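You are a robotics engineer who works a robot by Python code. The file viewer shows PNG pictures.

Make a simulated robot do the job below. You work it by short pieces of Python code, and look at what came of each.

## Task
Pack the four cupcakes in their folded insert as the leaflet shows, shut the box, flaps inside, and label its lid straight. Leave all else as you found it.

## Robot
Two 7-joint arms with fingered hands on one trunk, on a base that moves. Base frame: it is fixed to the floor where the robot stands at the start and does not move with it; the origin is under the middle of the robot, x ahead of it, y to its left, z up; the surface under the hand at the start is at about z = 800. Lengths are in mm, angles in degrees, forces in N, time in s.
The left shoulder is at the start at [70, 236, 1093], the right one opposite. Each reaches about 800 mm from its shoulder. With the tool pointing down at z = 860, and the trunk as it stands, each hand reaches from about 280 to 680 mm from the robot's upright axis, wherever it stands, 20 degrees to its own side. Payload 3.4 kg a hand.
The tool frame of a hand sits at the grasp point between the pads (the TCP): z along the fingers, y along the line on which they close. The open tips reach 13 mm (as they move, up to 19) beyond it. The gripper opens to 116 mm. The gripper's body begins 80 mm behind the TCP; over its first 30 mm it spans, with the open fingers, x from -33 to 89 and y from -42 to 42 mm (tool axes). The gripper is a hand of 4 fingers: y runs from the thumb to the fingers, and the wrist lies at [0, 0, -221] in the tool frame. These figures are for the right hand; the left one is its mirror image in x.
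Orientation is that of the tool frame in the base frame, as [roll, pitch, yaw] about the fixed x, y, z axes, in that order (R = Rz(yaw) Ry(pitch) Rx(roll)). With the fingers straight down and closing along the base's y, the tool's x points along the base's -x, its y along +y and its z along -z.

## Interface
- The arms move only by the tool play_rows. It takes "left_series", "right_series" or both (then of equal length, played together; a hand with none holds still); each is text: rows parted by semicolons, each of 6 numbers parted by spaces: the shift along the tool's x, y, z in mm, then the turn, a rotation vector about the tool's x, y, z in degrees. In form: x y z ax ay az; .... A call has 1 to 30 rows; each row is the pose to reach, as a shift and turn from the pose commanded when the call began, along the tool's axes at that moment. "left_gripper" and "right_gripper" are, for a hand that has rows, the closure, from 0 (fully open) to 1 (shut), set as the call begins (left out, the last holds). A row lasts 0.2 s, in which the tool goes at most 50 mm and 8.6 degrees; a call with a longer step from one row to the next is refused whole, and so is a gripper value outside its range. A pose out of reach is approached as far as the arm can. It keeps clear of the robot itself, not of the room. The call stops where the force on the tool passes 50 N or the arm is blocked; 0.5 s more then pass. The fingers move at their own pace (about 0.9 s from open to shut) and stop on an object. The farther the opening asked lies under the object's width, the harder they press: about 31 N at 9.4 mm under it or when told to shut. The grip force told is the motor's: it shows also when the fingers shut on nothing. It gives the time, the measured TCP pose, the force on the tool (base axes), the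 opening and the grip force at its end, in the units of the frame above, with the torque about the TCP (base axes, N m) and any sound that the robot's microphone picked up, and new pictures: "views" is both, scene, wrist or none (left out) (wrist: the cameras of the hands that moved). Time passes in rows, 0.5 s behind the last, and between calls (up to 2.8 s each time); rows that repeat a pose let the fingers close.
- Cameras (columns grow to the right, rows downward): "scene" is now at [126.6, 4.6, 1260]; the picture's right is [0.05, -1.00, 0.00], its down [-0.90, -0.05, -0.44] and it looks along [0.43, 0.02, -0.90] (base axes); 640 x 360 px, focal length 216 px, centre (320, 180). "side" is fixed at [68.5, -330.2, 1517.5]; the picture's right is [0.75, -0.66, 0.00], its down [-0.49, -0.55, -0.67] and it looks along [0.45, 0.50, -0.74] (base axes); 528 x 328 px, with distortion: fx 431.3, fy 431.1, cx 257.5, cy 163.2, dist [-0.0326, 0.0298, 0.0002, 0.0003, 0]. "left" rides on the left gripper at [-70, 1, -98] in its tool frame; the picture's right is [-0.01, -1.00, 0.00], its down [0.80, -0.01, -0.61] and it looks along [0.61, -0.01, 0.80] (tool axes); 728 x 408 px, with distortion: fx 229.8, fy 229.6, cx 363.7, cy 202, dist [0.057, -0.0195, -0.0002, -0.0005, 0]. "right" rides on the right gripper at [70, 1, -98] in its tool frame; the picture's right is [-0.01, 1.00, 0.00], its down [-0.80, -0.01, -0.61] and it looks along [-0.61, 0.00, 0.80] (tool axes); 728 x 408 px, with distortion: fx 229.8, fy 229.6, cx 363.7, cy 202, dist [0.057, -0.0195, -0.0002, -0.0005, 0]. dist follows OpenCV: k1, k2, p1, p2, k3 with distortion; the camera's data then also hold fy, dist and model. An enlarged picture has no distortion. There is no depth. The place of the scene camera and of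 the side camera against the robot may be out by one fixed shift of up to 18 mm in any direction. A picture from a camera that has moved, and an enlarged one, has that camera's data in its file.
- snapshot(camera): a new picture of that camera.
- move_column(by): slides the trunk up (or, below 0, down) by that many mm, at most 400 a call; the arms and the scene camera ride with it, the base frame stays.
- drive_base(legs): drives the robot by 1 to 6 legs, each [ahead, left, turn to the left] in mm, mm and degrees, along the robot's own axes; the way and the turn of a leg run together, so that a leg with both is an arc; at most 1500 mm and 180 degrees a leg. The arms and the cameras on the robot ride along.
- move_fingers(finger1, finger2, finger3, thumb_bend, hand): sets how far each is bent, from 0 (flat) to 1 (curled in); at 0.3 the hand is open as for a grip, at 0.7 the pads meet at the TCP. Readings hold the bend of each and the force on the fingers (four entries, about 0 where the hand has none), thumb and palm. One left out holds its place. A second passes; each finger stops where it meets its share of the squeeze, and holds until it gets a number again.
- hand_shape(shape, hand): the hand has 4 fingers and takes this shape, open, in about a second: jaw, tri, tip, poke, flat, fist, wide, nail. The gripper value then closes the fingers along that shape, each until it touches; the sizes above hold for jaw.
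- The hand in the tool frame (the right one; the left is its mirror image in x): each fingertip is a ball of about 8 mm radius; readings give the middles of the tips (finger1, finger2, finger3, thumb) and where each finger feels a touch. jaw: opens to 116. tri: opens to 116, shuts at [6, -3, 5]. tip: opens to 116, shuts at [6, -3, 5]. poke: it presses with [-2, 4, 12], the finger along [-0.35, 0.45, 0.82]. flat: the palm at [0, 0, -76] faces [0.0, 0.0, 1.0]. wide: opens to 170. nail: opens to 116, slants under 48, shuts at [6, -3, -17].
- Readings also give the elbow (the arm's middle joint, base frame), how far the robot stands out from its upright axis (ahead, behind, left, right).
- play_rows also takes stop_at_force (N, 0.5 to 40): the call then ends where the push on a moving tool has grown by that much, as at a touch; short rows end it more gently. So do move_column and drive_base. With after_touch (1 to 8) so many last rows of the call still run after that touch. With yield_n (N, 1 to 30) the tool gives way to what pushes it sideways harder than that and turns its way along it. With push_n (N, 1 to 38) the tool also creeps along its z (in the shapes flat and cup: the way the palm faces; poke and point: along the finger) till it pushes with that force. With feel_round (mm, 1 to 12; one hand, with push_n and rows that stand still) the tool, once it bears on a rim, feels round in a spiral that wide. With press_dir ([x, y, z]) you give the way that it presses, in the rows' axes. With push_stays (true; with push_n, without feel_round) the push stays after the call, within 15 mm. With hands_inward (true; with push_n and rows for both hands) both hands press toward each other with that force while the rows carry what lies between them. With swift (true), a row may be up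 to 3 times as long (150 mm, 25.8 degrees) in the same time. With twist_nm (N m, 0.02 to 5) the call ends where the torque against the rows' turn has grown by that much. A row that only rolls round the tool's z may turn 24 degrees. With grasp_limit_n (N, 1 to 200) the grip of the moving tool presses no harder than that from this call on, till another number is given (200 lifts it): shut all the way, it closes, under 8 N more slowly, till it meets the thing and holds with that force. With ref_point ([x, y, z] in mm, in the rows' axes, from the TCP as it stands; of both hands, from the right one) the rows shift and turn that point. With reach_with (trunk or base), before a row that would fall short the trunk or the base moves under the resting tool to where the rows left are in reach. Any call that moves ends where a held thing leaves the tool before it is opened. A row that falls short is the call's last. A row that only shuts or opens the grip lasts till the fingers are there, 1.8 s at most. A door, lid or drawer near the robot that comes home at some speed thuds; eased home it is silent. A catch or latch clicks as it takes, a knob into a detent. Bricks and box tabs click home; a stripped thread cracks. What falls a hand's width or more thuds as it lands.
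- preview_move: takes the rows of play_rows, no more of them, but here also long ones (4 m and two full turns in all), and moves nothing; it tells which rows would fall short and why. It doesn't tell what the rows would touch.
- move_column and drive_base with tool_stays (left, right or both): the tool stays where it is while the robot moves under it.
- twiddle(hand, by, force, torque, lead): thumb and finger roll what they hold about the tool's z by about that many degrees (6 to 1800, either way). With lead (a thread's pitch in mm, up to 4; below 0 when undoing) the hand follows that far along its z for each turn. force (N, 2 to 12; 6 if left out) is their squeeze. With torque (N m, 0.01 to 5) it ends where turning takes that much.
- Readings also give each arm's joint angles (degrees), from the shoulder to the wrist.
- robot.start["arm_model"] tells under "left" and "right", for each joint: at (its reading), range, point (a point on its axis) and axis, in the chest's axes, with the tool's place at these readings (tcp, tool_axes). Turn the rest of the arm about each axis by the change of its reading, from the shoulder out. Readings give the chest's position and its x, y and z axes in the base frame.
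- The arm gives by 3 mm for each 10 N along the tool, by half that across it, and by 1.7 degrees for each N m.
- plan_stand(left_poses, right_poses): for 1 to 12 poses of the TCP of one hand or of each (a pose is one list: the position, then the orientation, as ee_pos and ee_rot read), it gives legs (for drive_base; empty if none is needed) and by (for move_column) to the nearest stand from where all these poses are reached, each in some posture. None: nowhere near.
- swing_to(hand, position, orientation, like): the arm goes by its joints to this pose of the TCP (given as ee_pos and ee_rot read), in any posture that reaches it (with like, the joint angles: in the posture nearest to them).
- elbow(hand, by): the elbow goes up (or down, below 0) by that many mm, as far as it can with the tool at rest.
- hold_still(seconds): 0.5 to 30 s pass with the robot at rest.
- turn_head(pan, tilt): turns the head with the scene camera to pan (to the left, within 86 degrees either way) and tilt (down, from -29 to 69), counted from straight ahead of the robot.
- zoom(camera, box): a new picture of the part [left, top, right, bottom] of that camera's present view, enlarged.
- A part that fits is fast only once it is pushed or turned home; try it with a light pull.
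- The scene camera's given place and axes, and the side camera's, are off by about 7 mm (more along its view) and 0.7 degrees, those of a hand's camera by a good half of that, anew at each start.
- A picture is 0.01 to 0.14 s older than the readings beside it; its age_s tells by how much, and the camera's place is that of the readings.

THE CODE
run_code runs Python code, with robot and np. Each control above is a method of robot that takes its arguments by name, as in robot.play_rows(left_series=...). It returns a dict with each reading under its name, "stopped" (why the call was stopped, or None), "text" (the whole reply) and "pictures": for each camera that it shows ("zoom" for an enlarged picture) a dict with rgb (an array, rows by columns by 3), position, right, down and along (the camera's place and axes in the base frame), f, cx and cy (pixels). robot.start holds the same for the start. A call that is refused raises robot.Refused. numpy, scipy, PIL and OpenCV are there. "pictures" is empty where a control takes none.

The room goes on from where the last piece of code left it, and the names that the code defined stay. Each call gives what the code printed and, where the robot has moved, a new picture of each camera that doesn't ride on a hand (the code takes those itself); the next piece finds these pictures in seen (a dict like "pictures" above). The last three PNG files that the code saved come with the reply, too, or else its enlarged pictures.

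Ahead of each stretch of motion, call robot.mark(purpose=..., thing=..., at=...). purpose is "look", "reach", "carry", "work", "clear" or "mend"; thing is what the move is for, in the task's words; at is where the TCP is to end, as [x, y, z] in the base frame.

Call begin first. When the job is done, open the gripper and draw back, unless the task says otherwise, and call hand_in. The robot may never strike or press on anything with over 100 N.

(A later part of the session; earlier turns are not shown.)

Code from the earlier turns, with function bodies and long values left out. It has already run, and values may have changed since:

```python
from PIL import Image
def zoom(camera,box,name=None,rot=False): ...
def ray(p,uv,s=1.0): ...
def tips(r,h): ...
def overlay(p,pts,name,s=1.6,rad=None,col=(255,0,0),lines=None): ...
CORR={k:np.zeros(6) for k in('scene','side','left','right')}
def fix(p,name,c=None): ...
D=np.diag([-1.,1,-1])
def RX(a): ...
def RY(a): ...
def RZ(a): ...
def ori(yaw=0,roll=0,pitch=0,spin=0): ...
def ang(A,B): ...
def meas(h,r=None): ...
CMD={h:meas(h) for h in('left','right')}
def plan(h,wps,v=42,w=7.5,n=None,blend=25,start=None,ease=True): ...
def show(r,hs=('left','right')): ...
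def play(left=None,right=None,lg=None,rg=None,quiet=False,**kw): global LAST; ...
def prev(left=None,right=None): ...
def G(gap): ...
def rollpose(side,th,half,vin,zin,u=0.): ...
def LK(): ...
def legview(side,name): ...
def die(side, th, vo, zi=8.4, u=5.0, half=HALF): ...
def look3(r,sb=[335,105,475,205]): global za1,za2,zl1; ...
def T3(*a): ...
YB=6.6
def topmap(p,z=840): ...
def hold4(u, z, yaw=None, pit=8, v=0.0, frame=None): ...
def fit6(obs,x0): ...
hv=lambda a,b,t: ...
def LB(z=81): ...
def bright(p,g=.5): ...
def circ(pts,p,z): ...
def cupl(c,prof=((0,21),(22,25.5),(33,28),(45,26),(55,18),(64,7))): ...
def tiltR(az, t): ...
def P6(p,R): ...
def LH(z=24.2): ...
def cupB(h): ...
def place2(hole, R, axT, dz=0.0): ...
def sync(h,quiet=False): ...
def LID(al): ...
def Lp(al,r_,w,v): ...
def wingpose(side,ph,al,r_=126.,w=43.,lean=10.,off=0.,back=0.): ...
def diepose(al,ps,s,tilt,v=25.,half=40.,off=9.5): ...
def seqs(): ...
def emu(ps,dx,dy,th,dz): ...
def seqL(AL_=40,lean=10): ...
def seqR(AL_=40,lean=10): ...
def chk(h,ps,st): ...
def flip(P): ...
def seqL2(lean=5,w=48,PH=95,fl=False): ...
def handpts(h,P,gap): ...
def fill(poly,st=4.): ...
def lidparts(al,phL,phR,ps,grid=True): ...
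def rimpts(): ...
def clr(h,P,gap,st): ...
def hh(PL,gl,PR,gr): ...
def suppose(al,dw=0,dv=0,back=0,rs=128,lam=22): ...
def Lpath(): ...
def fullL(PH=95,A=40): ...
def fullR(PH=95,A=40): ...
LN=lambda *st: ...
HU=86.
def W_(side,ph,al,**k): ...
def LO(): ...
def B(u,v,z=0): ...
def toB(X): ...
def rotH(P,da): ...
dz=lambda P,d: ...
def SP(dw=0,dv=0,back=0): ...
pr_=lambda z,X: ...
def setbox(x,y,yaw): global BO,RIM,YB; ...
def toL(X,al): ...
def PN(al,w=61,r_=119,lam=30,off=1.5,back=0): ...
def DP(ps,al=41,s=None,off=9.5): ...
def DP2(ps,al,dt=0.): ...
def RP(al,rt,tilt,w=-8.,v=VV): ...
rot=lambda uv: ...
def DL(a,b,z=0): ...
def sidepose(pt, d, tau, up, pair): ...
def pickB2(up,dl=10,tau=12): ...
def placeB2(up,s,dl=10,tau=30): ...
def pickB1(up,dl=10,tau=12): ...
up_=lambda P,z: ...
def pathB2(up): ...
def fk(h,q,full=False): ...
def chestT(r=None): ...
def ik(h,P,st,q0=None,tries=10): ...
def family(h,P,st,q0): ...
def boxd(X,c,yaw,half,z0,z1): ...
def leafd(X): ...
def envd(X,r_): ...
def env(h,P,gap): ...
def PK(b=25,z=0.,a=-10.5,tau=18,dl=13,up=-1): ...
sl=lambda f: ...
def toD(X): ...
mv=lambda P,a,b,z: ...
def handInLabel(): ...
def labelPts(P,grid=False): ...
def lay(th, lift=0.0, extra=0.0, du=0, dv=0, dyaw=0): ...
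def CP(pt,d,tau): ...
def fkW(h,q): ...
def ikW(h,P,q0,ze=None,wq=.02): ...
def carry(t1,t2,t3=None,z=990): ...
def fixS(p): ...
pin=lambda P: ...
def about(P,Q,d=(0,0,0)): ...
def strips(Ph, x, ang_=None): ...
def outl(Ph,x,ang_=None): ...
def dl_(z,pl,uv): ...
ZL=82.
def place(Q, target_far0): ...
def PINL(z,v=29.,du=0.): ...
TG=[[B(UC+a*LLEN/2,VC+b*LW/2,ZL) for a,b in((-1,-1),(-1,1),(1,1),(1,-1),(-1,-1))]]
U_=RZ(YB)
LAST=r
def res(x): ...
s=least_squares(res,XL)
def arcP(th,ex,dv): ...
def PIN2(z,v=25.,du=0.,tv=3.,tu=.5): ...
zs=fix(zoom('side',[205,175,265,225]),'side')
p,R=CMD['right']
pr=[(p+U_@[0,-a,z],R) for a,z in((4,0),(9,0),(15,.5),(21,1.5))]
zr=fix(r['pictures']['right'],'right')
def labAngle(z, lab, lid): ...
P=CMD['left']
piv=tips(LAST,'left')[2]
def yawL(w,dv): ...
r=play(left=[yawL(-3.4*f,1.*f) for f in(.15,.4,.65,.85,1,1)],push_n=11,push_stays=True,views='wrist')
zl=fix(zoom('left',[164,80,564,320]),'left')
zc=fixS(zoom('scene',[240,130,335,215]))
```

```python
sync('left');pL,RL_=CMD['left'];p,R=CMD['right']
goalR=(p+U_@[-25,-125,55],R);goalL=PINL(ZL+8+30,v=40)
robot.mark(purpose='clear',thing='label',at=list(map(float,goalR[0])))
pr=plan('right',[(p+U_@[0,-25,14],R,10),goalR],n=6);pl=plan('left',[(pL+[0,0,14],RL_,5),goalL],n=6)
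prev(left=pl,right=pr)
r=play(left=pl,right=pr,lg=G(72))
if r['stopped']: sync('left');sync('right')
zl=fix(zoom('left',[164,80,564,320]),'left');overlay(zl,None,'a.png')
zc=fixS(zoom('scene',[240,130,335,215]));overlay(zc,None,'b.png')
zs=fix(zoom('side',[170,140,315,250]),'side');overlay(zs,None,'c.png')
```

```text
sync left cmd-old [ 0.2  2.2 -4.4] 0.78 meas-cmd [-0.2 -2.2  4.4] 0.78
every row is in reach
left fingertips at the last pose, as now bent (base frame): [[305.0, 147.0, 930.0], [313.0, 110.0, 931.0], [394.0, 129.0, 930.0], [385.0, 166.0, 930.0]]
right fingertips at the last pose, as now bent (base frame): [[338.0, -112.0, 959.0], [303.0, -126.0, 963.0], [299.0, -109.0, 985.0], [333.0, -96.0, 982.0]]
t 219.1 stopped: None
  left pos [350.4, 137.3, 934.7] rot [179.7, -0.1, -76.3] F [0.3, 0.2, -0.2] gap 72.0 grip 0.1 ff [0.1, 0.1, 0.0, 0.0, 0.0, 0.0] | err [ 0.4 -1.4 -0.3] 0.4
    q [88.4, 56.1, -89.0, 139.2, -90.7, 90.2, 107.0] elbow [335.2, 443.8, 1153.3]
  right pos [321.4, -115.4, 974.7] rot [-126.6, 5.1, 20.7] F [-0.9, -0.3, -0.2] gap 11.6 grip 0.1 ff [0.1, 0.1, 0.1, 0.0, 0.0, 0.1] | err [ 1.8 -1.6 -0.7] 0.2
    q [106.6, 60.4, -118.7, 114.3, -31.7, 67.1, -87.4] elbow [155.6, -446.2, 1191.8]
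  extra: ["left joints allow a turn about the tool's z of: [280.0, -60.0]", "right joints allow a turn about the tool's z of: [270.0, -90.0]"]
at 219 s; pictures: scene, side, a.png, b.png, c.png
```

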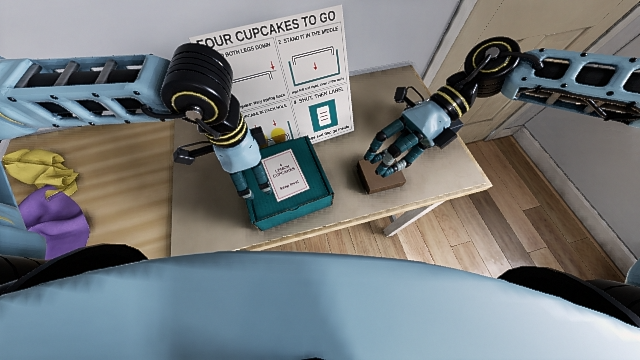

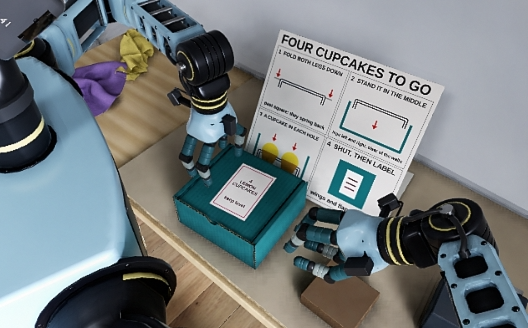

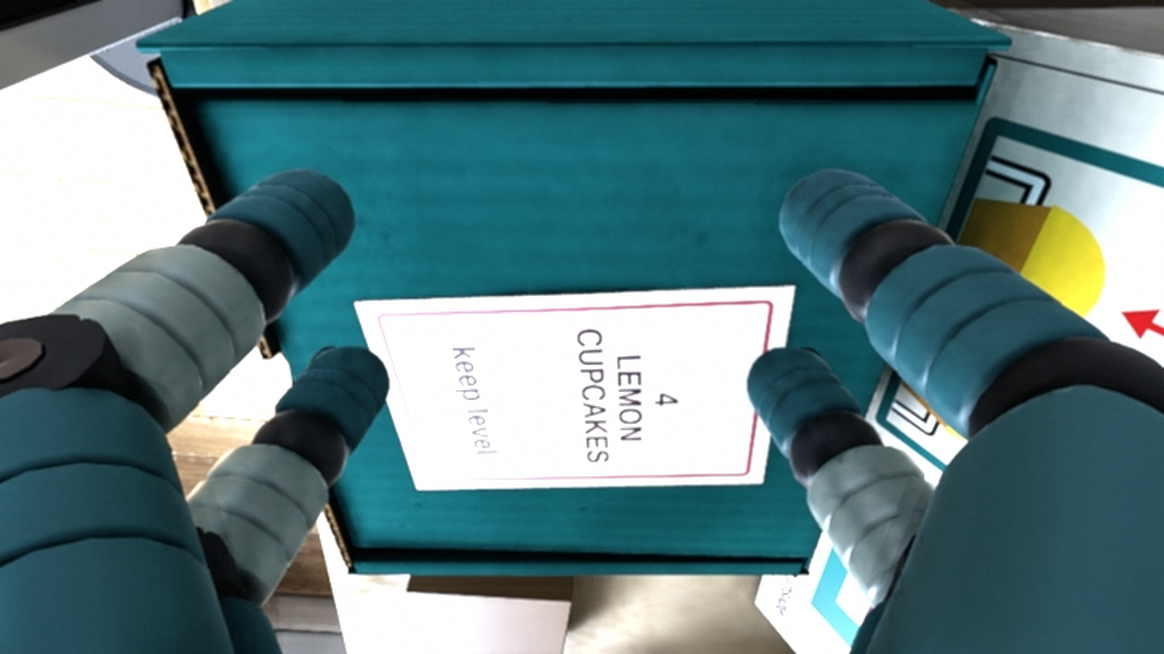

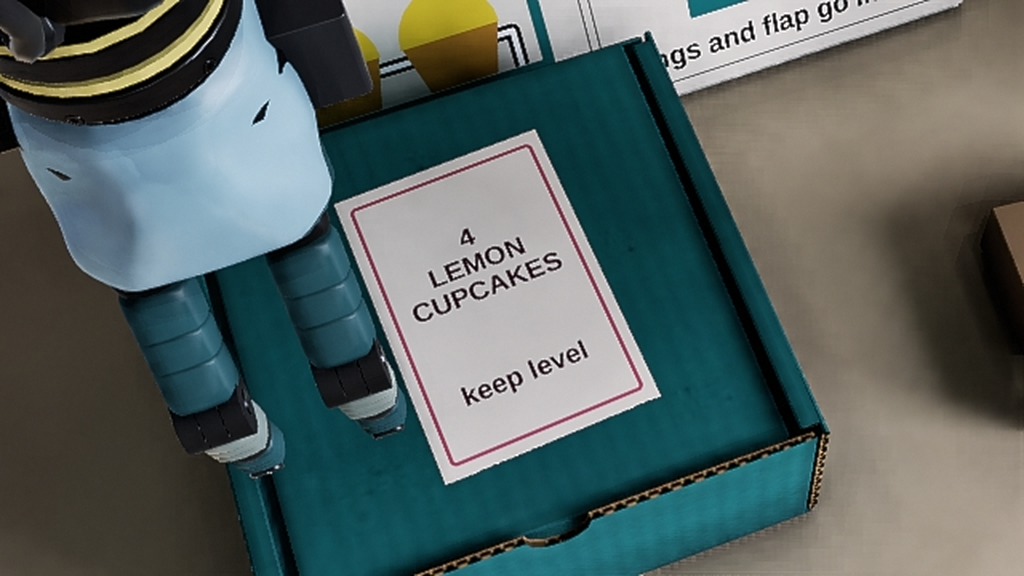

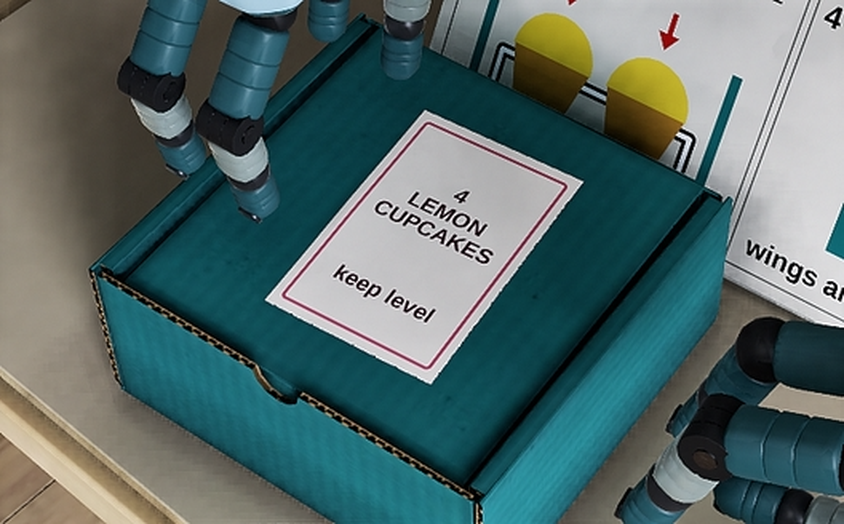

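```python
C={'FL':((zs,(265,299)),(zc,(444,485)),(zl,(354,301))),'RL':((zs,(425,110)),(zc,(334,204)),(zl,(796,285))),'RR':((zs,(583,181)),(zc,(535,129)),(zl,(764,484))),'FR':((zs,(432,384)),(zc,(661,397)),(zl,(416,491)))}
for k,v in C.items(): X,e=T3(*v);print(k,toB(X).round(1),e)
def onlid(z,uv,t=2.):
    o=B(HU,0,82.5);n=RZ(YB)@RY(-t)@np.array([0,0,1.]);c,d=ray(z,uv,1.6);return toB(c+d*((o-c)@n)/(d@n))[0]
an=lambda a,b:np.degrees(np.arctan2(b[1]-a[1],b[0]-a[0]))
for i,(z,le) in enumerate(((zs,[((127,280),(382,28)),((468,484),(704,194))]),(zc,[((784,436),(626,46))]),(zl,[((205,101),(976,100)),((362,549),(800,557))]))):
    q={k:onlid(z,v[i][1]) for k,v in C.items()}
    print(i,'label',np.round([an(q['FL'],q['RL']),an(q['FR'],q['RR']),an(q['FR'],q['FL'])-90,an(q['RR'],q['RL'])-90],1),'centre',np.mean(list(q.values()),0).round(1),'lid',[(round(an(onlid(z,a),onlid(z,b)),1),onlid(z,a).round(1).tolist()) for a,b in le])
```

```text
FL [[-55.3  29.5  76.3]] [1.  1.3 0.9]
RL [[59.4 37.2 78.5]] [1.1 1.2 1.6]
RR [[ 64.3 -39.1  79.7]] [1.3 1.6 2.4]
FR [[-50.6 -47.4  77.1]] [1.  1.8 1.5]
0 label [3.2 3.8 3.8 4. ] centre [ 3.1 -5.  79.6] lid [(np.float64(-0.3), [-78.8, 80.4, 76.7]), (np.float64(-0.1), [-77.3, -82.7, 76.8])]
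1 label [3.6 3.9 3.2 3.7] centre [ 1.9 -5.5 79.6] lid [(np.float64(-0.5), [-80.1, -80.9, 76.7])]
2 label [4.3 4.7 3.6 4.4] centre [ 5.7 -4.1 79.7] lid [(np.float64(1.2), [-75.4, 81.6, 76.9]), (np.float64(1.7), [-74.4, -82.2, 76.9])]
at 219 s; pictures: none, as the robot has not moved
```

```python
zlid=lambda u:82.5-(86-u)*np.tan(np.radians(2.))
def PAD(u=-44,v=17,dz=0.,tv=12,tu=6):
    R=RZ(YB)@RX(-tv)@RY(-tu)@D          # fingers close along v, wrist leans left and to the front
    return (B(u,v,zlid(u)+8+dz)-R@np.array([19,-66,5.]),R)
def PIV(u=46,v=20,dz=0.,tv=18,tu=7):
    R=RZ(YB)@RX(tv)@RY(-tu)@RZ(180)@D
    return (B(u,v,zlid(u)+8+dz)-R@np.array([-19,6.5,5.]),R)
for P,g in((PAD(),66),(PIV(),6.5)): print(toB(np.array([P[0]+P[1]@np.array([x,y*g,5]) for x,y in((19,1),(-19,1),(-19,-1),(19,-1))])).round(1),toB(P[0]+P[1]@[0,0,-221]).round(0))
print(ang(PIV()[1],CMD['right'][1]),ang(PAD()[1],CMD['left'][1]),hh(PAD(),116,PIV(),0),env('left',PAD(),116),env('right',PIV(),0))
pl=plan('left',[(*PAD(dz=55,v=10),15),PAD(dz=8)],w=8);pr=plan('right',[(*PIV(dz=50,v=-20),20),PIV(dz=8)],n=len(pl))
print(len(pl),[hh(a,116,b,0) for a,b in zip(pl,pr)],[env('left',a,116)['box'] for a in pl],[min(env('right',a,0).values()) for a in pr])
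prev(left=pl+[PAD(),PAD(v=28)],right=pr+[PIV()]*2)
```

```text
[[-44.  146.1  58.5]
 [ -6.2 146.9  62.4]
 [ -6.2  17.8  89.8]
 [-44.   17.   86. ]] [[-49. 129. 294.]]
[[83.7 18.6 93.5]
 [46.  20.  89.1]
 [46.  32.4 93.1]
 [83.7 30.9 97.5]] [[ 37. -44. 307.]]
38.309078971190665 90.1569363337983 30.7 {'leaf': 137, 'table': 51, 'box': -5, 'block': 207, 'disp': 390, 'bar': 407} {'leaf': 60, 'table': 81, 'box': -2, 'block': 190, 'disp': 340, 'bar': 349}
14 [176.8, 161.9, 142.1, 126.1, 100.6, 74.1, 53.6, 30.7, 22.6, 10.2, 17.7, 26.1, 29.4, 30.7] [29, 28, 28, 27, 26, 25, 26, 29, 34, 38, 43, 44, 15, 3] [97, 87, 76, 67, 60, 56, 54, 53, 51, 48, 38, 22, 11, 6]
left hand would fall short: row 5, 6, 7, 8, 9, 10, 11, 12, 13, 14, 15, 16 (row 5: joint 4 at its end (1 is at the shoulder); short by 6.0 mm and 8.0 degrees; the last pose is in reach with the trunk moved by 150.0 mm; with reach_with the robot looks for a place from which the rows are in reach)
left fingertips at the last pose, as now bent (base frame): [[324.0, 212.0, 877.0], [288.0, 202.0, 873.0], [308.0, 119.0, 891.0], [344.0, 128.0, 895.0]]
right fingertips at the last pose, as now bent (base frame): [[441.0, 111.0, 901.0], [404.0, 104.0, 898.0], [398.0, 130.0, 905.0], [434.0, 137.0, 910.0]]
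at 219 s; pictures: scene, side
```

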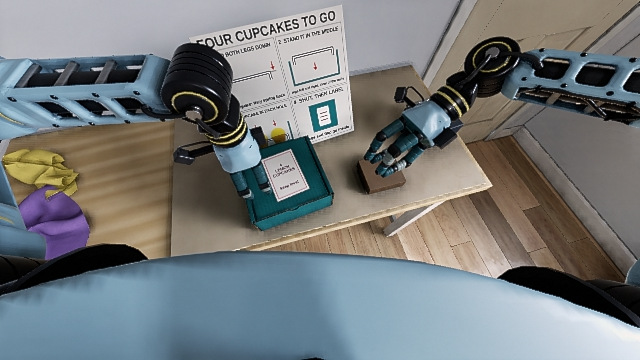

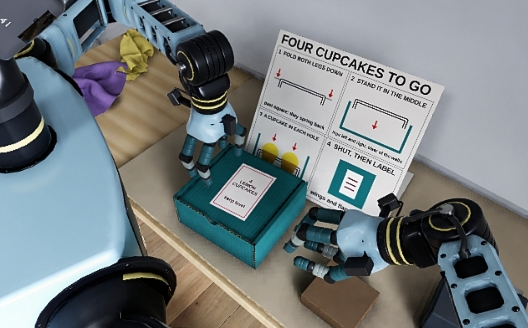

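```python
def PAD(u=-44,v=9,dz=0.,tv=14,tu=7):
    R=RZ(YB)@RX(tv)@RY(-tu)@RZ(180)@D
    return (B(u,v,zlid(u)+8+dz)-R@np.array([-19,-66,5.]),R)
def PIV(u=47,v=23,dz=0.,tv=3,tu=7,g=14):
    R=RZ(YB)@RX(tv)@RY(-tu)@ori(90)
    return (B(u,v,zlid(u)+8+dz)-R@np.array([19,g,5.]),R)
for P,g in((PAD(),66),(PIV(),14)): print(toB(np.array([P[0]+P[1]@np.array([x,y*g,5]) for x,y in((19,1),(-19,1),(-19,-1),(19,-1))])).round(1),toB(P[0]+P[1]@[0,0,-221]).round(0))
print(hh(PIV(),12,PAD(),116),hh(PIV(),12,PAD(v=21),116),env('right',PAD(),116),env('left',PIV(),12))
pr=plan('right',[(*PAD(dz=50,v=-25),20),PAD(dz=6)],n=8);pl=plan('left',[(*PIV(dz=22),10),PIV(dz=5)],n=8)
print([hh(a,12,b,116) for a,b in zip(pl,pr)],[min(env('left',a,12).values()) for a in pl],[min(env('right',a,116).values()) for a in pr])
prev(left=pl+[PIV(),PIV()],right=pr+[PAD(),PAD(v=21)])
```

```text
[[  -6.3 -120.2   58.5]
 [ -44.  -119.1   54. ]
 [ -44.     9.    86. ]
 [  -6.3    7.9   90.5]] [[ -53. -110.  290.]]
[[47.  23.  89.1]
 [47.  60.9 91.1]
 [74.8 60.8 94.5]
 [74.8 22.8 92.5]] [[ 33.  30. 316.]]
11.8 5.5 {'leaf': 123, 'table': 46, 'box': -5, 'block': 69, 'disp': 239, 'bar': 263} {'leaf': 64, 'table': 81, 'box': -2, 'block': 227, 'disp': 385, 'bar': 393}
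[136.0, 118.1, 99.0, 77.6, 54.2, 28.3, 15.9, 11.7] [28, 27, 25, 23, 22, 15, 7, 3] [69, 68, 68, 68, 62, 37, 12, 1]
every row is in reach
left fingertips at the last pose, as now bent (base frame): [[365.0, 144.0, 898.0], [373.0, 107.0, 896.0], [459.0, 127.0, 906.0], [450.0, 164.0, 908.0]]
right fingertips at the last pose, as now bent (base frame): [[370.0, 23.0, 881.0], [333.0, 15.0, 877.0], [327.0, 42.0, 883.0], [363.0, 49.0, 888.0]]
at 219 s; pictures: scene, side
```

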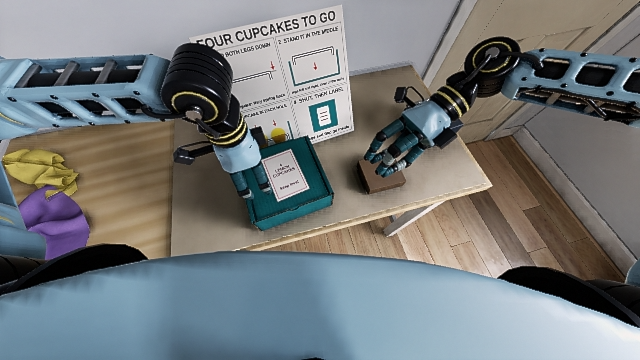

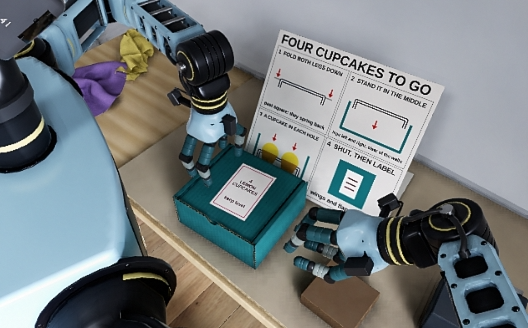

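```python
PV=lambda **k:PIV(**{**dict(u=50,v=26,tu=6),**k});PD=lambda **k:PAD(**{**dict(u=-47,v=9),**k})
print(hh(PV(),12,PD(v=21),116))
pr=plan('right',[(*PD(dz=50,v=-25),20),PD(dz=5)],n=9);pl=plan('left',[(*PV(dz=22),10),PV(dz=3)],n=9)
robot.mark(purpose='mend',thing='label',at=list(map(float,PD(v=18)[0])))
r=play(left=pl,right=pr,lg=G(12),rg=0)
if r['stopped']: sync('left');sync('right')
print(toB(tips(r,'left')).round(1),toB(tips(r,'right')).round(1))
r=play(left=[PV(dz=z) for z in(1,-1,-2.5,-3,-3)],push_n=12,push_stays=True)
r=play(right=[PD(dz=z) for z in(2.5,0,-1.5,-2,-2)],push_n=8,views='wrist')
print(toB(tips(r,'left')).round(1),toB(tips(r,'right')).round(1),r['left_contact_force'])
zr=fix(r['pictures']['right'],'right');overlay(zr,None,'a.png')
zc=fixS(zoom('scene',[240,130,335,215]));overlay(zc,None,'b.png')
zl=fix(zoom('left',[164,80,564,320]),'left');overlay(zl,None,'c.png')
```

```text
12.8
t 221.9 stopped: None
  left pos [411.7, 139.7, 909.8] rot [-174.1, 3.0, -76.4] F [-0.8, -0.3, 0.7] gap 12.7 grip 0.2 ff [0.0, 0.0, 0.1, 0.0, 0.0, 0.0] | err [-2.   0.5  0.1] 0.2
    q [87.0, 51.0, -92.5, 128.8, -99.8, 91.6, 101.7] elbow [353.3, 423.9, 1145.9]
  right pos [347.2, 17.6, 890.5] rot [-165.7, -6.7, 11.8] F [0.2, -0.4, -0.7] gap 115.6 grip 0.1 ff [0.0, 0.1, 0.0, 0.2, 0.0, 0.0] | err [-0.4 -1.5 -1.5] 0.2
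    q [127.3, 8.6, -130.7, 121.7, -69.5, 29.9, -21.3] elbow [264.8, -257.8, 1307.9]
  extra: ["left joints allow a turn about the tool's z of: [270.0, -70.0]", "right joints allow a turn about the tool's z of: [220.0, -150.0]"]
[[48.4 64.9 94.9]
 [49.  27.6 93.2]
 [75.6 26.6 95.4]
 [75.3 64.7 98.5]] [[ -10.1 -121.1   61.4]
 [ -48.1 -120.4   57.3]
 [ -47.5    6.8   89. ]
 [ -10.7    6.    94.2]]
t 223.5 stopped: None
  left pos [411.7, 138.4, 904.7] rot [-174.3, 2.5, -76.7] F [-3.2, 1.7, 16.6] gap 11.8 grip 0.0 ff [0.5, 16.3, 0.1, 0.1, 0.1, 0.0] | err [0. 0. 0.] 0.0
    q [86.1, 51.5, -92.7, 128.7, -100.5, 90.6, 101.0] elbow [349.6, 423.2, 1142.8]
  extra: ['left_still pressing with: 12', 'left_touch: [[-14.0, 15.5, 13.7], [23.0, 12.6, 13.9], -, -]', "left joints allow a turn about the tool's z of: [270.0, -70.0]"]
t 225.1 stopped: None
  right pos [347.3, 18.6, 881.4] rot [-165.0, -6.9, 11.5] F [1.6, -1.8, 5.9] gap 115.5 grip 0.0 ff [0.0, 0.0, 5.7, 0.0, 0.3, 0.1] | err [0. 0. 0.] 0.0
    q [125.9, 8.1, -131.8, 121.1, -70.8, 28.3, -21.1] elbow [269.4, -255.0, 1303.3]
  extra: ['left_still pressing with: 12', 'left_touch: [-, [22.2, 13.5, 12.5], -, -]', 'right_touch: [-, -, [-18.8, -67.0, 8.4], -]', "right joints allow a turn about the tool's z of: [210.0, -150.0]"]
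[[50.2 63.3 91. ]
 [51.1 25.3 90.9]
 [77.4 25.3 92. ]
 [77.2 63.5 94.9]] [[ -10.  -120.    51.6]
 [ -47.9 -119.1   47.4]
 [ -47.3   10.5   83. ]
 [ -10.2    6.7   85.9]] [1.1, 3.3, 10.0]
at 225 s; pictures: scene, side, a.png, b.png, c.png
```

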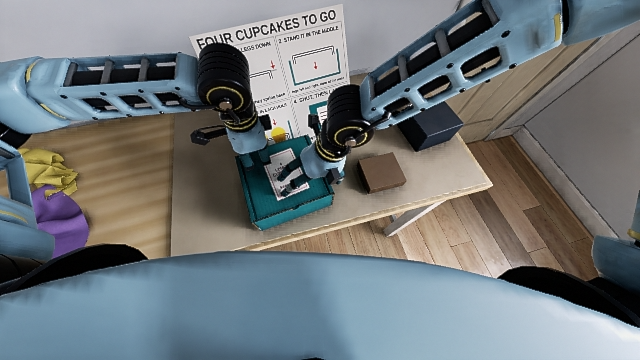

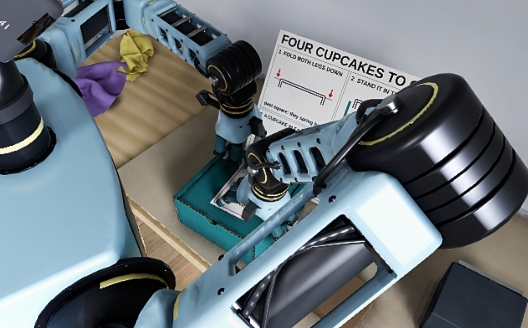

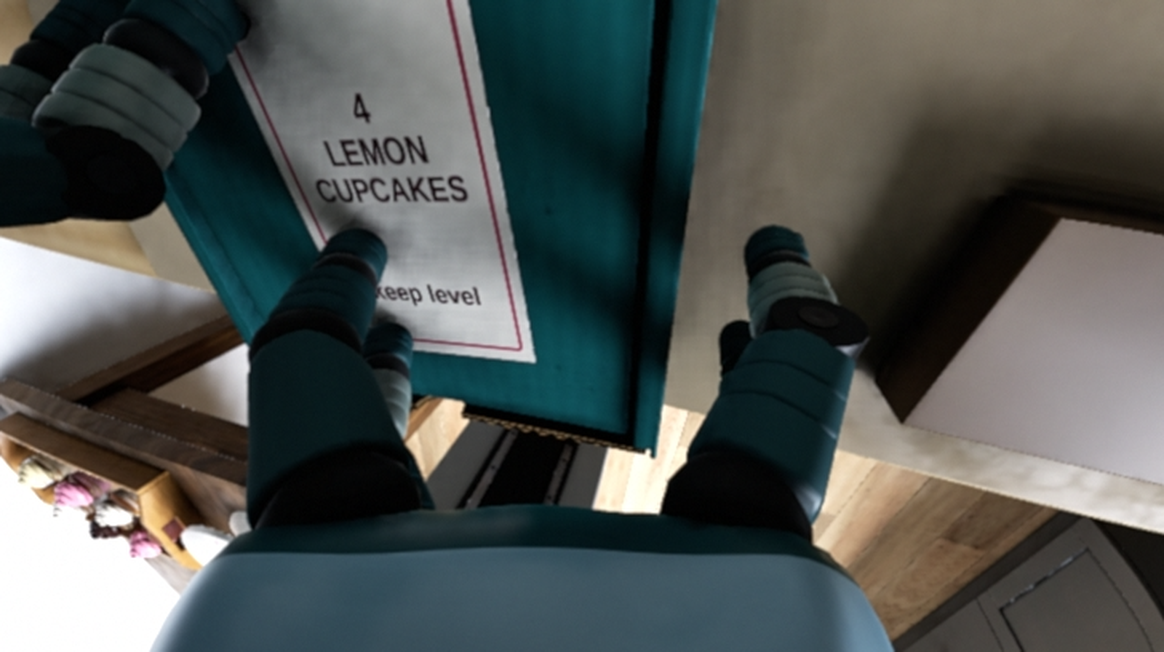

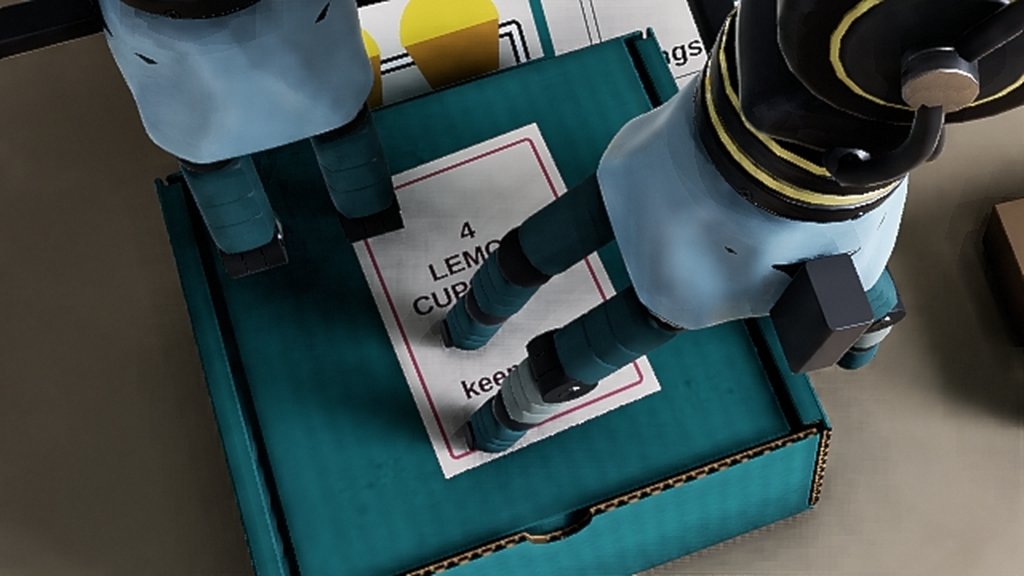

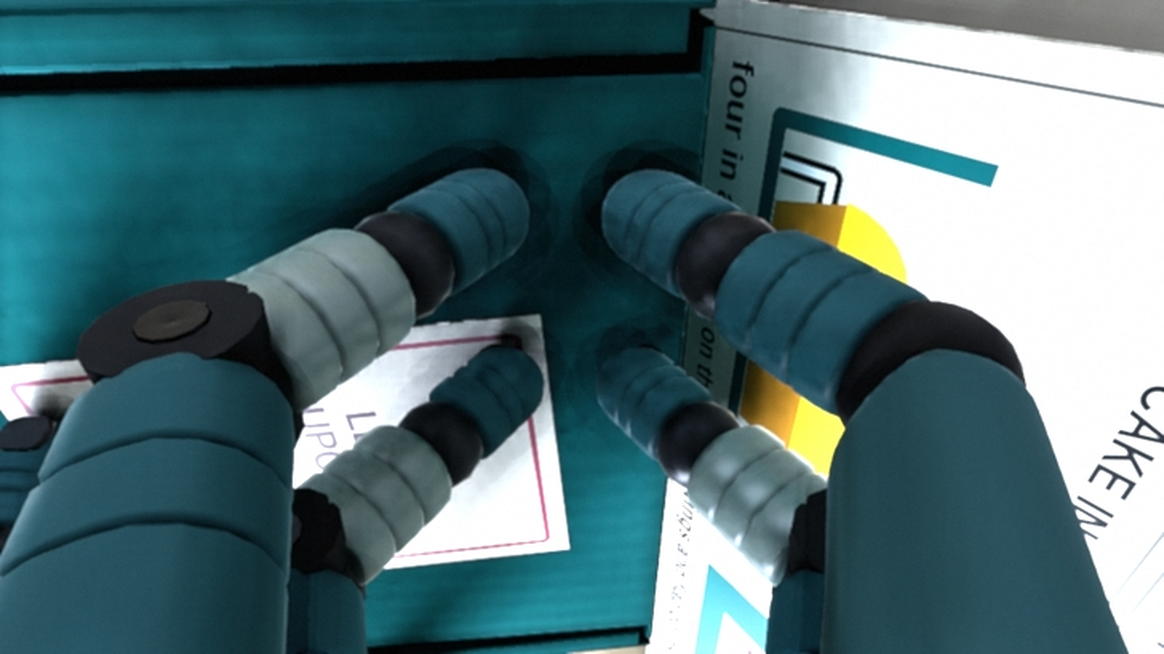

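```python
import inspect
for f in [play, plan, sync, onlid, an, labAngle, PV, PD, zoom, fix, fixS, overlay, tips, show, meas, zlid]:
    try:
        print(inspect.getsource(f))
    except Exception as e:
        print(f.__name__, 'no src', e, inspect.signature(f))
print(CMD)
```

```text
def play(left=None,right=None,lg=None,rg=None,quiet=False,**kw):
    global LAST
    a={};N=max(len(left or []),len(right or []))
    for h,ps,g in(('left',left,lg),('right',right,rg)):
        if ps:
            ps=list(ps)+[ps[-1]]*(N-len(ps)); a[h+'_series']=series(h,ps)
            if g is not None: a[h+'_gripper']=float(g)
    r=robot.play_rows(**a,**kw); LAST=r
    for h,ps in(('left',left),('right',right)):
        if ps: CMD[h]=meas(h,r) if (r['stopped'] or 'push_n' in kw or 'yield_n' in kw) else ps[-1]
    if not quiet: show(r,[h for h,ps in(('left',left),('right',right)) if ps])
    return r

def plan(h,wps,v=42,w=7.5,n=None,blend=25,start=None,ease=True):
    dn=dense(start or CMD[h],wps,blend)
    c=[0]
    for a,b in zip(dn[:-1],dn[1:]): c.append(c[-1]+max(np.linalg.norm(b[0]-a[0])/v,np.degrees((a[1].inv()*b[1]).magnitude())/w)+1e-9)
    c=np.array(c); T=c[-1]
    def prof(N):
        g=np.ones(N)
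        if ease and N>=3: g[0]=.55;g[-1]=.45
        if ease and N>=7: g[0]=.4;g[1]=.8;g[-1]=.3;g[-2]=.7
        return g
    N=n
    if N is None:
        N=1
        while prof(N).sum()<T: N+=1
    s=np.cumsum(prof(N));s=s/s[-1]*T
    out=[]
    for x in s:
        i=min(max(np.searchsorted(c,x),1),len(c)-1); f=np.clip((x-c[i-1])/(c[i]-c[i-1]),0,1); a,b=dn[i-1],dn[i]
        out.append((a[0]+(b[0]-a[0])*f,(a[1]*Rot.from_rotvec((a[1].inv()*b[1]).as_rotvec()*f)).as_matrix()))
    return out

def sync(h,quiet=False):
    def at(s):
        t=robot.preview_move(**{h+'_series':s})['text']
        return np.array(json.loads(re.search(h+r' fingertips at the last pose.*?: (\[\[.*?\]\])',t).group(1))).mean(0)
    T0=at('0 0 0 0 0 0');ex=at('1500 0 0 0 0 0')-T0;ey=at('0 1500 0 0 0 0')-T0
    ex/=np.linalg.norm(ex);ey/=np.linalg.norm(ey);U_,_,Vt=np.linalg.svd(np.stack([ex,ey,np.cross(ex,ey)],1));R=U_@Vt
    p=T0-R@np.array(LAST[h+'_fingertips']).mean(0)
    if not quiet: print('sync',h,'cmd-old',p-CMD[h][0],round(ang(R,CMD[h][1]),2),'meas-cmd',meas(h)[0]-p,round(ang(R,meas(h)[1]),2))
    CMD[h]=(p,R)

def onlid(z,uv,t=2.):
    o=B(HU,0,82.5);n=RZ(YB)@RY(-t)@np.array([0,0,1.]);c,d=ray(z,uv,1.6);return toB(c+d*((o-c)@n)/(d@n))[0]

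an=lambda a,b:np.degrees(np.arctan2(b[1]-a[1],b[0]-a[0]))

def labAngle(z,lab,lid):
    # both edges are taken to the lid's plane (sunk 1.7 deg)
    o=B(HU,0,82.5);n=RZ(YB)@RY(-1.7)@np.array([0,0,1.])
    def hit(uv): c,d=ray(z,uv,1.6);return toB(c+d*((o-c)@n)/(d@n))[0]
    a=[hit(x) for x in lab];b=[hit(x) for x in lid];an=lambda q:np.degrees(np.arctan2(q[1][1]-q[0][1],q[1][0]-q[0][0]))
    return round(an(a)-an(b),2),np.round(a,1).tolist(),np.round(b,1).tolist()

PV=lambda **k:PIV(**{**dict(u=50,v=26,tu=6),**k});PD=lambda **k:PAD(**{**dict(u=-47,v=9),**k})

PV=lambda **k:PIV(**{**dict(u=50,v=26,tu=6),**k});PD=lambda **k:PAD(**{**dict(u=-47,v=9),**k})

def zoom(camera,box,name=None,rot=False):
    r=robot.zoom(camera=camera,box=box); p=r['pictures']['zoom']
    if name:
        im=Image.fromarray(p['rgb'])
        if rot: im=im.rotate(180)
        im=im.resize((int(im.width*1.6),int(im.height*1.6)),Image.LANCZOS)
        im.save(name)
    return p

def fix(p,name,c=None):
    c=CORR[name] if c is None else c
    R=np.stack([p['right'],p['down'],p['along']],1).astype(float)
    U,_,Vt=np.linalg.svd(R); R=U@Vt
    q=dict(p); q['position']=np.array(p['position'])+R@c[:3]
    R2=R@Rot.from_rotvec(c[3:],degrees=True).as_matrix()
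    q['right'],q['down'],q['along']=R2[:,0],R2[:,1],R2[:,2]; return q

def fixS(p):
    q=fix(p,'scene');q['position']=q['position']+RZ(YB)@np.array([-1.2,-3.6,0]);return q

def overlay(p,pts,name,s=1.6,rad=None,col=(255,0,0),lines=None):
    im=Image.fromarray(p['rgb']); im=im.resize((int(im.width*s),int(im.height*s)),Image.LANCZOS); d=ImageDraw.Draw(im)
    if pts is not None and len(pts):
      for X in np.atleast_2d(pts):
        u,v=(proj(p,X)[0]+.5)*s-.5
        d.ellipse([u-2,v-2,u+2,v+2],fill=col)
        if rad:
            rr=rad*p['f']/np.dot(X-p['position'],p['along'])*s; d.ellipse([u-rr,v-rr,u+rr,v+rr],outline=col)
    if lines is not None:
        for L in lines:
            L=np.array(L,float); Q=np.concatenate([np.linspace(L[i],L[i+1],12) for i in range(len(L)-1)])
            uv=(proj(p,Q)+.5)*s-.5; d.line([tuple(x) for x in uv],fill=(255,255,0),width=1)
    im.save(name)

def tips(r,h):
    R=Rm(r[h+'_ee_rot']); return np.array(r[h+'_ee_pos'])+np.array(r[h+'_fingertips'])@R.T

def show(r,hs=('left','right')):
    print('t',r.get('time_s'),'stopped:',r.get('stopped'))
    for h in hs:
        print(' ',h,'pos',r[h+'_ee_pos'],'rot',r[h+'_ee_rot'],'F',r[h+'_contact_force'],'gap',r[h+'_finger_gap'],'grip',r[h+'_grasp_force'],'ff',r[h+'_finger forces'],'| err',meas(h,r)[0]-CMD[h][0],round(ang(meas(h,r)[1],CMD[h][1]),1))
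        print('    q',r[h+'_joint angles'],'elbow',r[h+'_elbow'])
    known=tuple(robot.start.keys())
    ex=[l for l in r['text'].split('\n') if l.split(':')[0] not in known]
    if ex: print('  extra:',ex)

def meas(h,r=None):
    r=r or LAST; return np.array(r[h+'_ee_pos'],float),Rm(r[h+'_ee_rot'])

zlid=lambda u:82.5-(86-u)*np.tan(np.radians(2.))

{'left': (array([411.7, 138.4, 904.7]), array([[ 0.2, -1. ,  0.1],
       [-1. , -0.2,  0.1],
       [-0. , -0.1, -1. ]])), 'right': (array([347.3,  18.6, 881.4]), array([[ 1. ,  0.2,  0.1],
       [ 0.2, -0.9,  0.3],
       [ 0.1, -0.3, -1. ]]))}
at 225 s; pictures: none, as the robot has not moved
```

```python
show(LAST)
print(toB(tips(LAST,'left')));print(toB(tips(LAST,'right')))
zs=fixS(zoom('scene',[240,130,335,215]));overlay(zs,None,'a.png',lines=[TG])
zd=zoom('side',[170,140,315,250],'b.png')
s=robot.snapshot(camera='right');Image.fromarray(s['pictures']['right']['rgb']).resize((1456,816)).save('c.png')
print(TG)
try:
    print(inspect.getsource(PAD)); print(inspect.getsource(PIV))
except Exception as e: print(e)
```

```text
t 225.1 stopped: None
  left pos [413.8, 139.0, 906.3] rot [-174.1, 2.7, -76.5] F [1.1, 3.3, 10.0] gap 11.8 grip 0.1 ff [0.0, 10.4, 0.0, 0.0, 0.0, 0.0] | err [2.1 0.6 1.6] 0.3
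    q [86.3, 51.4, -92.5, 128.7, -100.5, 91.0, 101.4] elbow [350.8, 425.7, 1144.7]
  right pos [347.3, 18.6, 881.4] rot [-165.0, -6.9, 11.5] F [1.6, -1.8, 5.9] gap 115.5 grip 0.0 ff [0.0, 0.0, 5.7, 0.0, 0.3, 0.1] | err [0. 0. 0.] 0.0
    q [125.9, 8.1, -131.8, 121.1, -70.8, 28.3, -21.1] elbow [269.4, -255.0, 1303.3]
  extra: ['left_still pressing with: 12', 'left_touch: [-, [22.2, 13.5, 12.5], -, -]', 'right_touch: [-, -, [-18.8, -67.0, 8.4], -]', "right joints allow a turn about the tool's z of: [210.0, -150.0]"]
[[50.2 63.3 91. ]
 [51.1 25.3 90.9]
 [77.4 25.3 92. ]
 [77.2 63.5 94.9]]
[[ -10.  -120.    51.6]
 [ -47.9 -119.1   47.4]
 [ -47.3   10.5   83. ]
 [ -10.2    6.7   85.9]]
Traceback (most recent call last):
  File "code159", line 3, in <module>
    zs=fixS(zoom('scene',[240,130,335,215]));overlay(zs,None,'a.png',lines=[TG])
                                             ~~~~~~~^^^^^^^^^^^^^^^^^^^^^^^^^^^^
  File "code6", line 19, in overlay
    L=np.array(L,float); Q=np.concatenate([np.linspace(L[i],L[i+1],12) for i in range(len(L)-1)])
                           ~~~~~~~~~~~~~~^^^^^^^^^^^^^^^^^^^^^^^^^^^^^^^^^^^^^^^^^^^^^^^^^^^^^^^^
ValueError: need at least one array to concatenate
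at 225 s; pictures: 703_zoom.png
```

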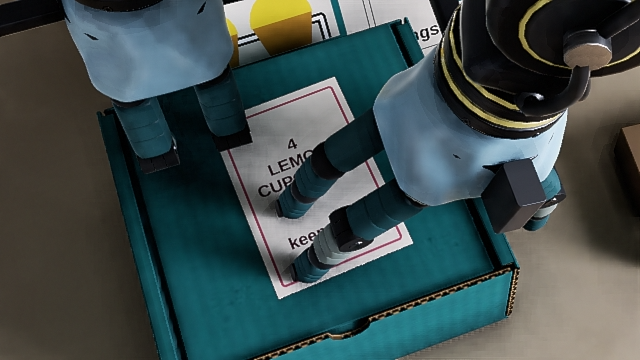

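```python
print(TG)
zs=fixS(zoom('scene',[240,130,335,215]));overlay(zs,None,'a.png',lines=TG)
zd=zoom('side',[170,140,315,250],'b.png')
s=robot.snapshot(camera='right');Image.fromarray(s['pictures']['right']['rgb']).resize((1456,816)).save('c.png')
```

```text
[[array([318.,  31., 892.]), array([300.4, 105. , 892. ]), array([409.6, 131.1, 892. ]), array([427.3,  57.1, 892. ]), array([318.,  31., 892.])]]
at 225 s; pictures: a.png, b.png, c.png
```

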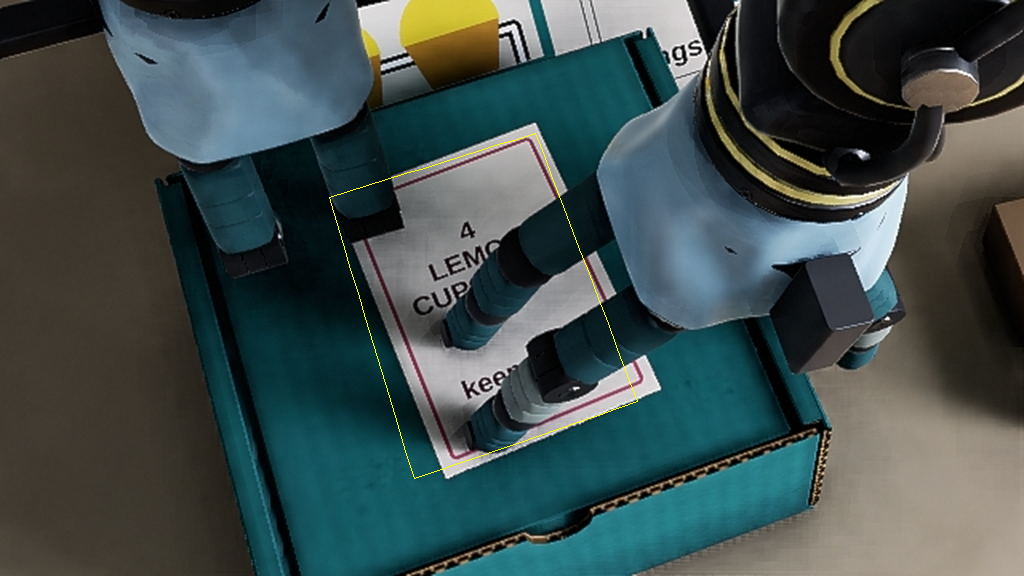

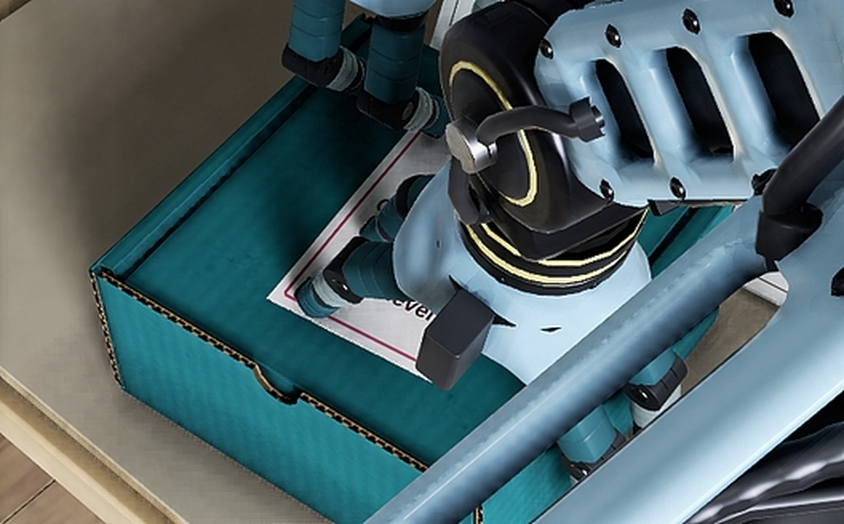

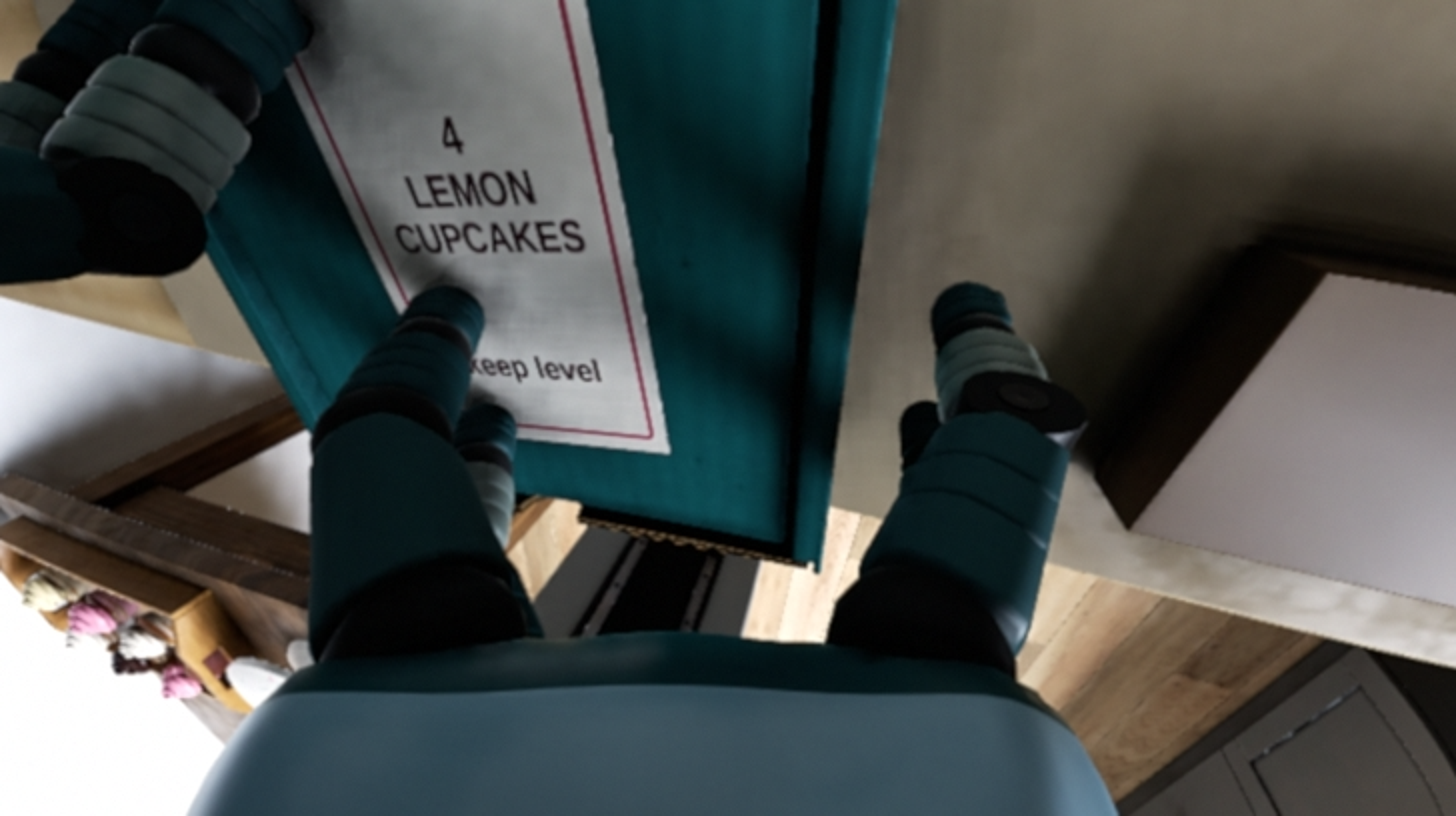

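```python
print(CORR)
zr=zoom('right',[200,0,520,300],'a.png')
print({k:v for k,v in zr.items() if k!='rgb'}, zr['rgb'].shape)
```

```text
{'scene': array([  2.1,   6.6, -15.6,  -0.3,   0.1,  -0.1]), 'side': array([-11.3,   3.2,  -7.3,   0.2,  -0.6,   0.1]), 'left': array([ 3.2, -1.9,  6.2,  0.1,  0.1,  0.2]), 'right': array([ 6.1,  2.7, -7.3,  0.1, -0.4, -0.1])}
{'position': array([408.9,   4.3, 983.1]), 'right': array([ 0.2, -0.9, -0.3]), 'down': array([-0.8, -0.3,  0.5]), 'along': array([-0.5,  0.1, -0.8]), 'f': 320.5, 'cx': 368.5, 'cy': 273.1, 'age_s': 0.024} (409, 728, 3)
at 225 s; pictures: a.png
```

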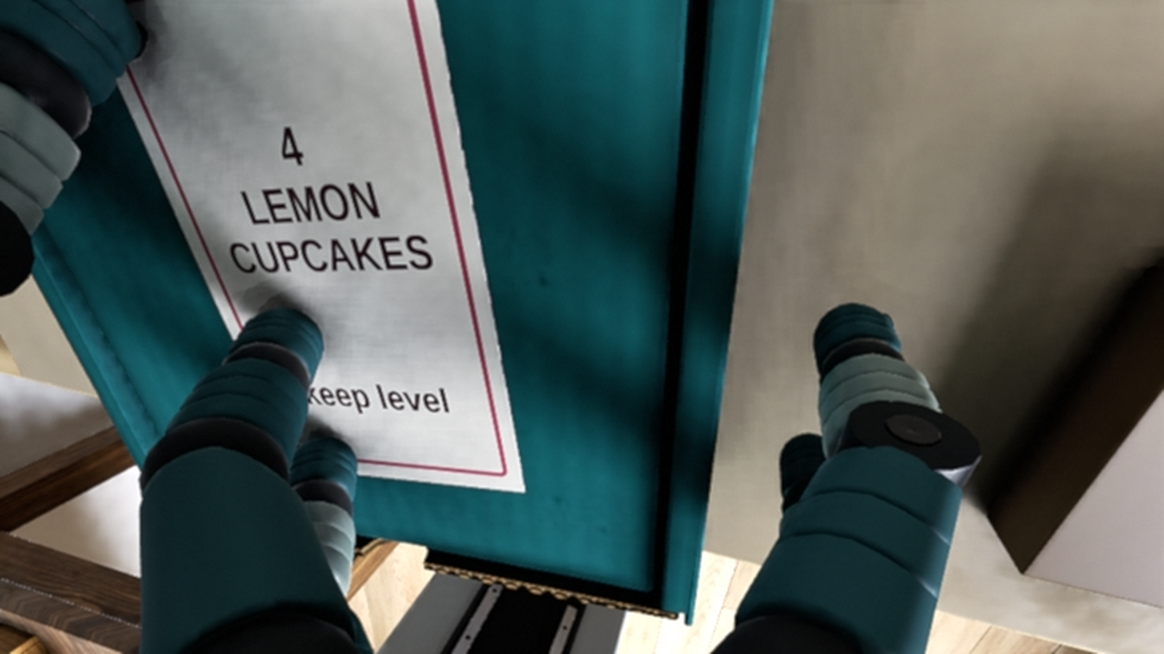

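```python
zr_=fix(zr,'right')
for z in (zr,zr_):
    a=[onlid(z,x) for x in [(524,491),(437,0)]]; b=[onlid(z,x) for x in [(652,588),(688,0)]]; c=[onlid(z,x) for x in [(358,476),(524,491)]]; d=[onlid(z,x) for x in [(428,548),(652,590)]]
    print(np.round(a,1),np.round(b,1),an(*a),an(*b),an(*c),an(*d))
```

```text
[[-48.4 -42.1  77.8]
 [ 45.7 -36.7  81.1]] [[-74.2 -75.4  76.9]
 [ 43.6 -74.9  81. ]] 3.325398509450061 0.24008603831390218 -85.4098376207237 -89.56942938929669
[[-51.6 -46.3  77.7]
 [ 48.6 -40.6  81.2]] [[-78.8 -81.7  76.7]
 [ 46.2 -81.4  81.1]] 3.2697553205056007 0.12209085014290819 -85.20742062119429 -89.22023326535468
at 225 s; pictures: none, as the robot has not moved
```

```python
sync('right')
p0,R0=CMD['right'];V_=RZ(YB)[:,1]
t0=toB(tips(LAST,'right'))[2]
robot.mark(purpose='mend',thing='label: turn it straight on the lid',at=(p0+8*V_).round().tolist())
rows=[(p0+V_*d,R0) for d in (0,0.5,1.5,3,4.5,6,7.2,8,8)]
r=play(right=rows,push_n=8,press_dir=(R0.T@np.array([0,0,-1.])).tolist())
print(t0,toB(tips(r,'right'))[2]);show(r,['left'])
zr=zoom('right',[200,0,520,300],'a.png')
zs=fixS(zoom('scene',[240,130,335,215]));overlay(zs,None,'b.png',lines=TG)
```

```text
sync right cmd-old [ 0.   0.2 -2.5] 0.89 meas-cmd [-0.  -0.2  2.5] 0.89
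t 227.5 stopped: None
  right pos [344.9, 25.8, 882.9] rot [-164.7, -6.7, 11.7] F [0.7, -4.3, 7.2] gap 115.7 grip 0.1 ff [0.0, 0.1, 7.5, 0.1, 0.0, 0.0] | err [0. 0. 0.] 0.0
    q [125.6, 7.3, -130.9, 120.6, -70.4, 28.6, -20.6] elbow [269.1, -249.6, 1301.6]
  extra: ['left_still pressing with: 12', 'left_touch: [-, [22.8, 15.0, 13.2], -, -]', 'right_touch: [-, -, [-18.7, -63.6, 11.4], -]', "right joints allow a turn about the tool's z of: [200.0, -150.0]"]
[-47.3  10.5  83. ] [-48.6  15.3  83.1]
t 227.5 stopped: None
  left pos [414.3, 138.7, 906.4] rot [-174.2, 2.7, -76.3] F [1.8, 3.6, 13.8] gap 11.9 grip 0.0 ff [0.0, 13.3, 0.1, 0.0, 0.0, 0.0] | err [2.6 0.3 1.7] 0.5
    q [86.3, 51.4, -92.5, 128.6, -100.5, 90.9, 101.3] elbow [349.5, 426.3, 1144.8]
  extra: ['left_still pressing with: 12', 'left_touch: [-, [22.8, 15.0, 13.2], -, -]', 'right_touch: [-, -, [-18.7, -63.6, 11.4], -]', "right joints allow a turn about the tool's z of: [200.0, -150.0]"]
at 228 s; pictures: scene, side, a.png, b.png
```

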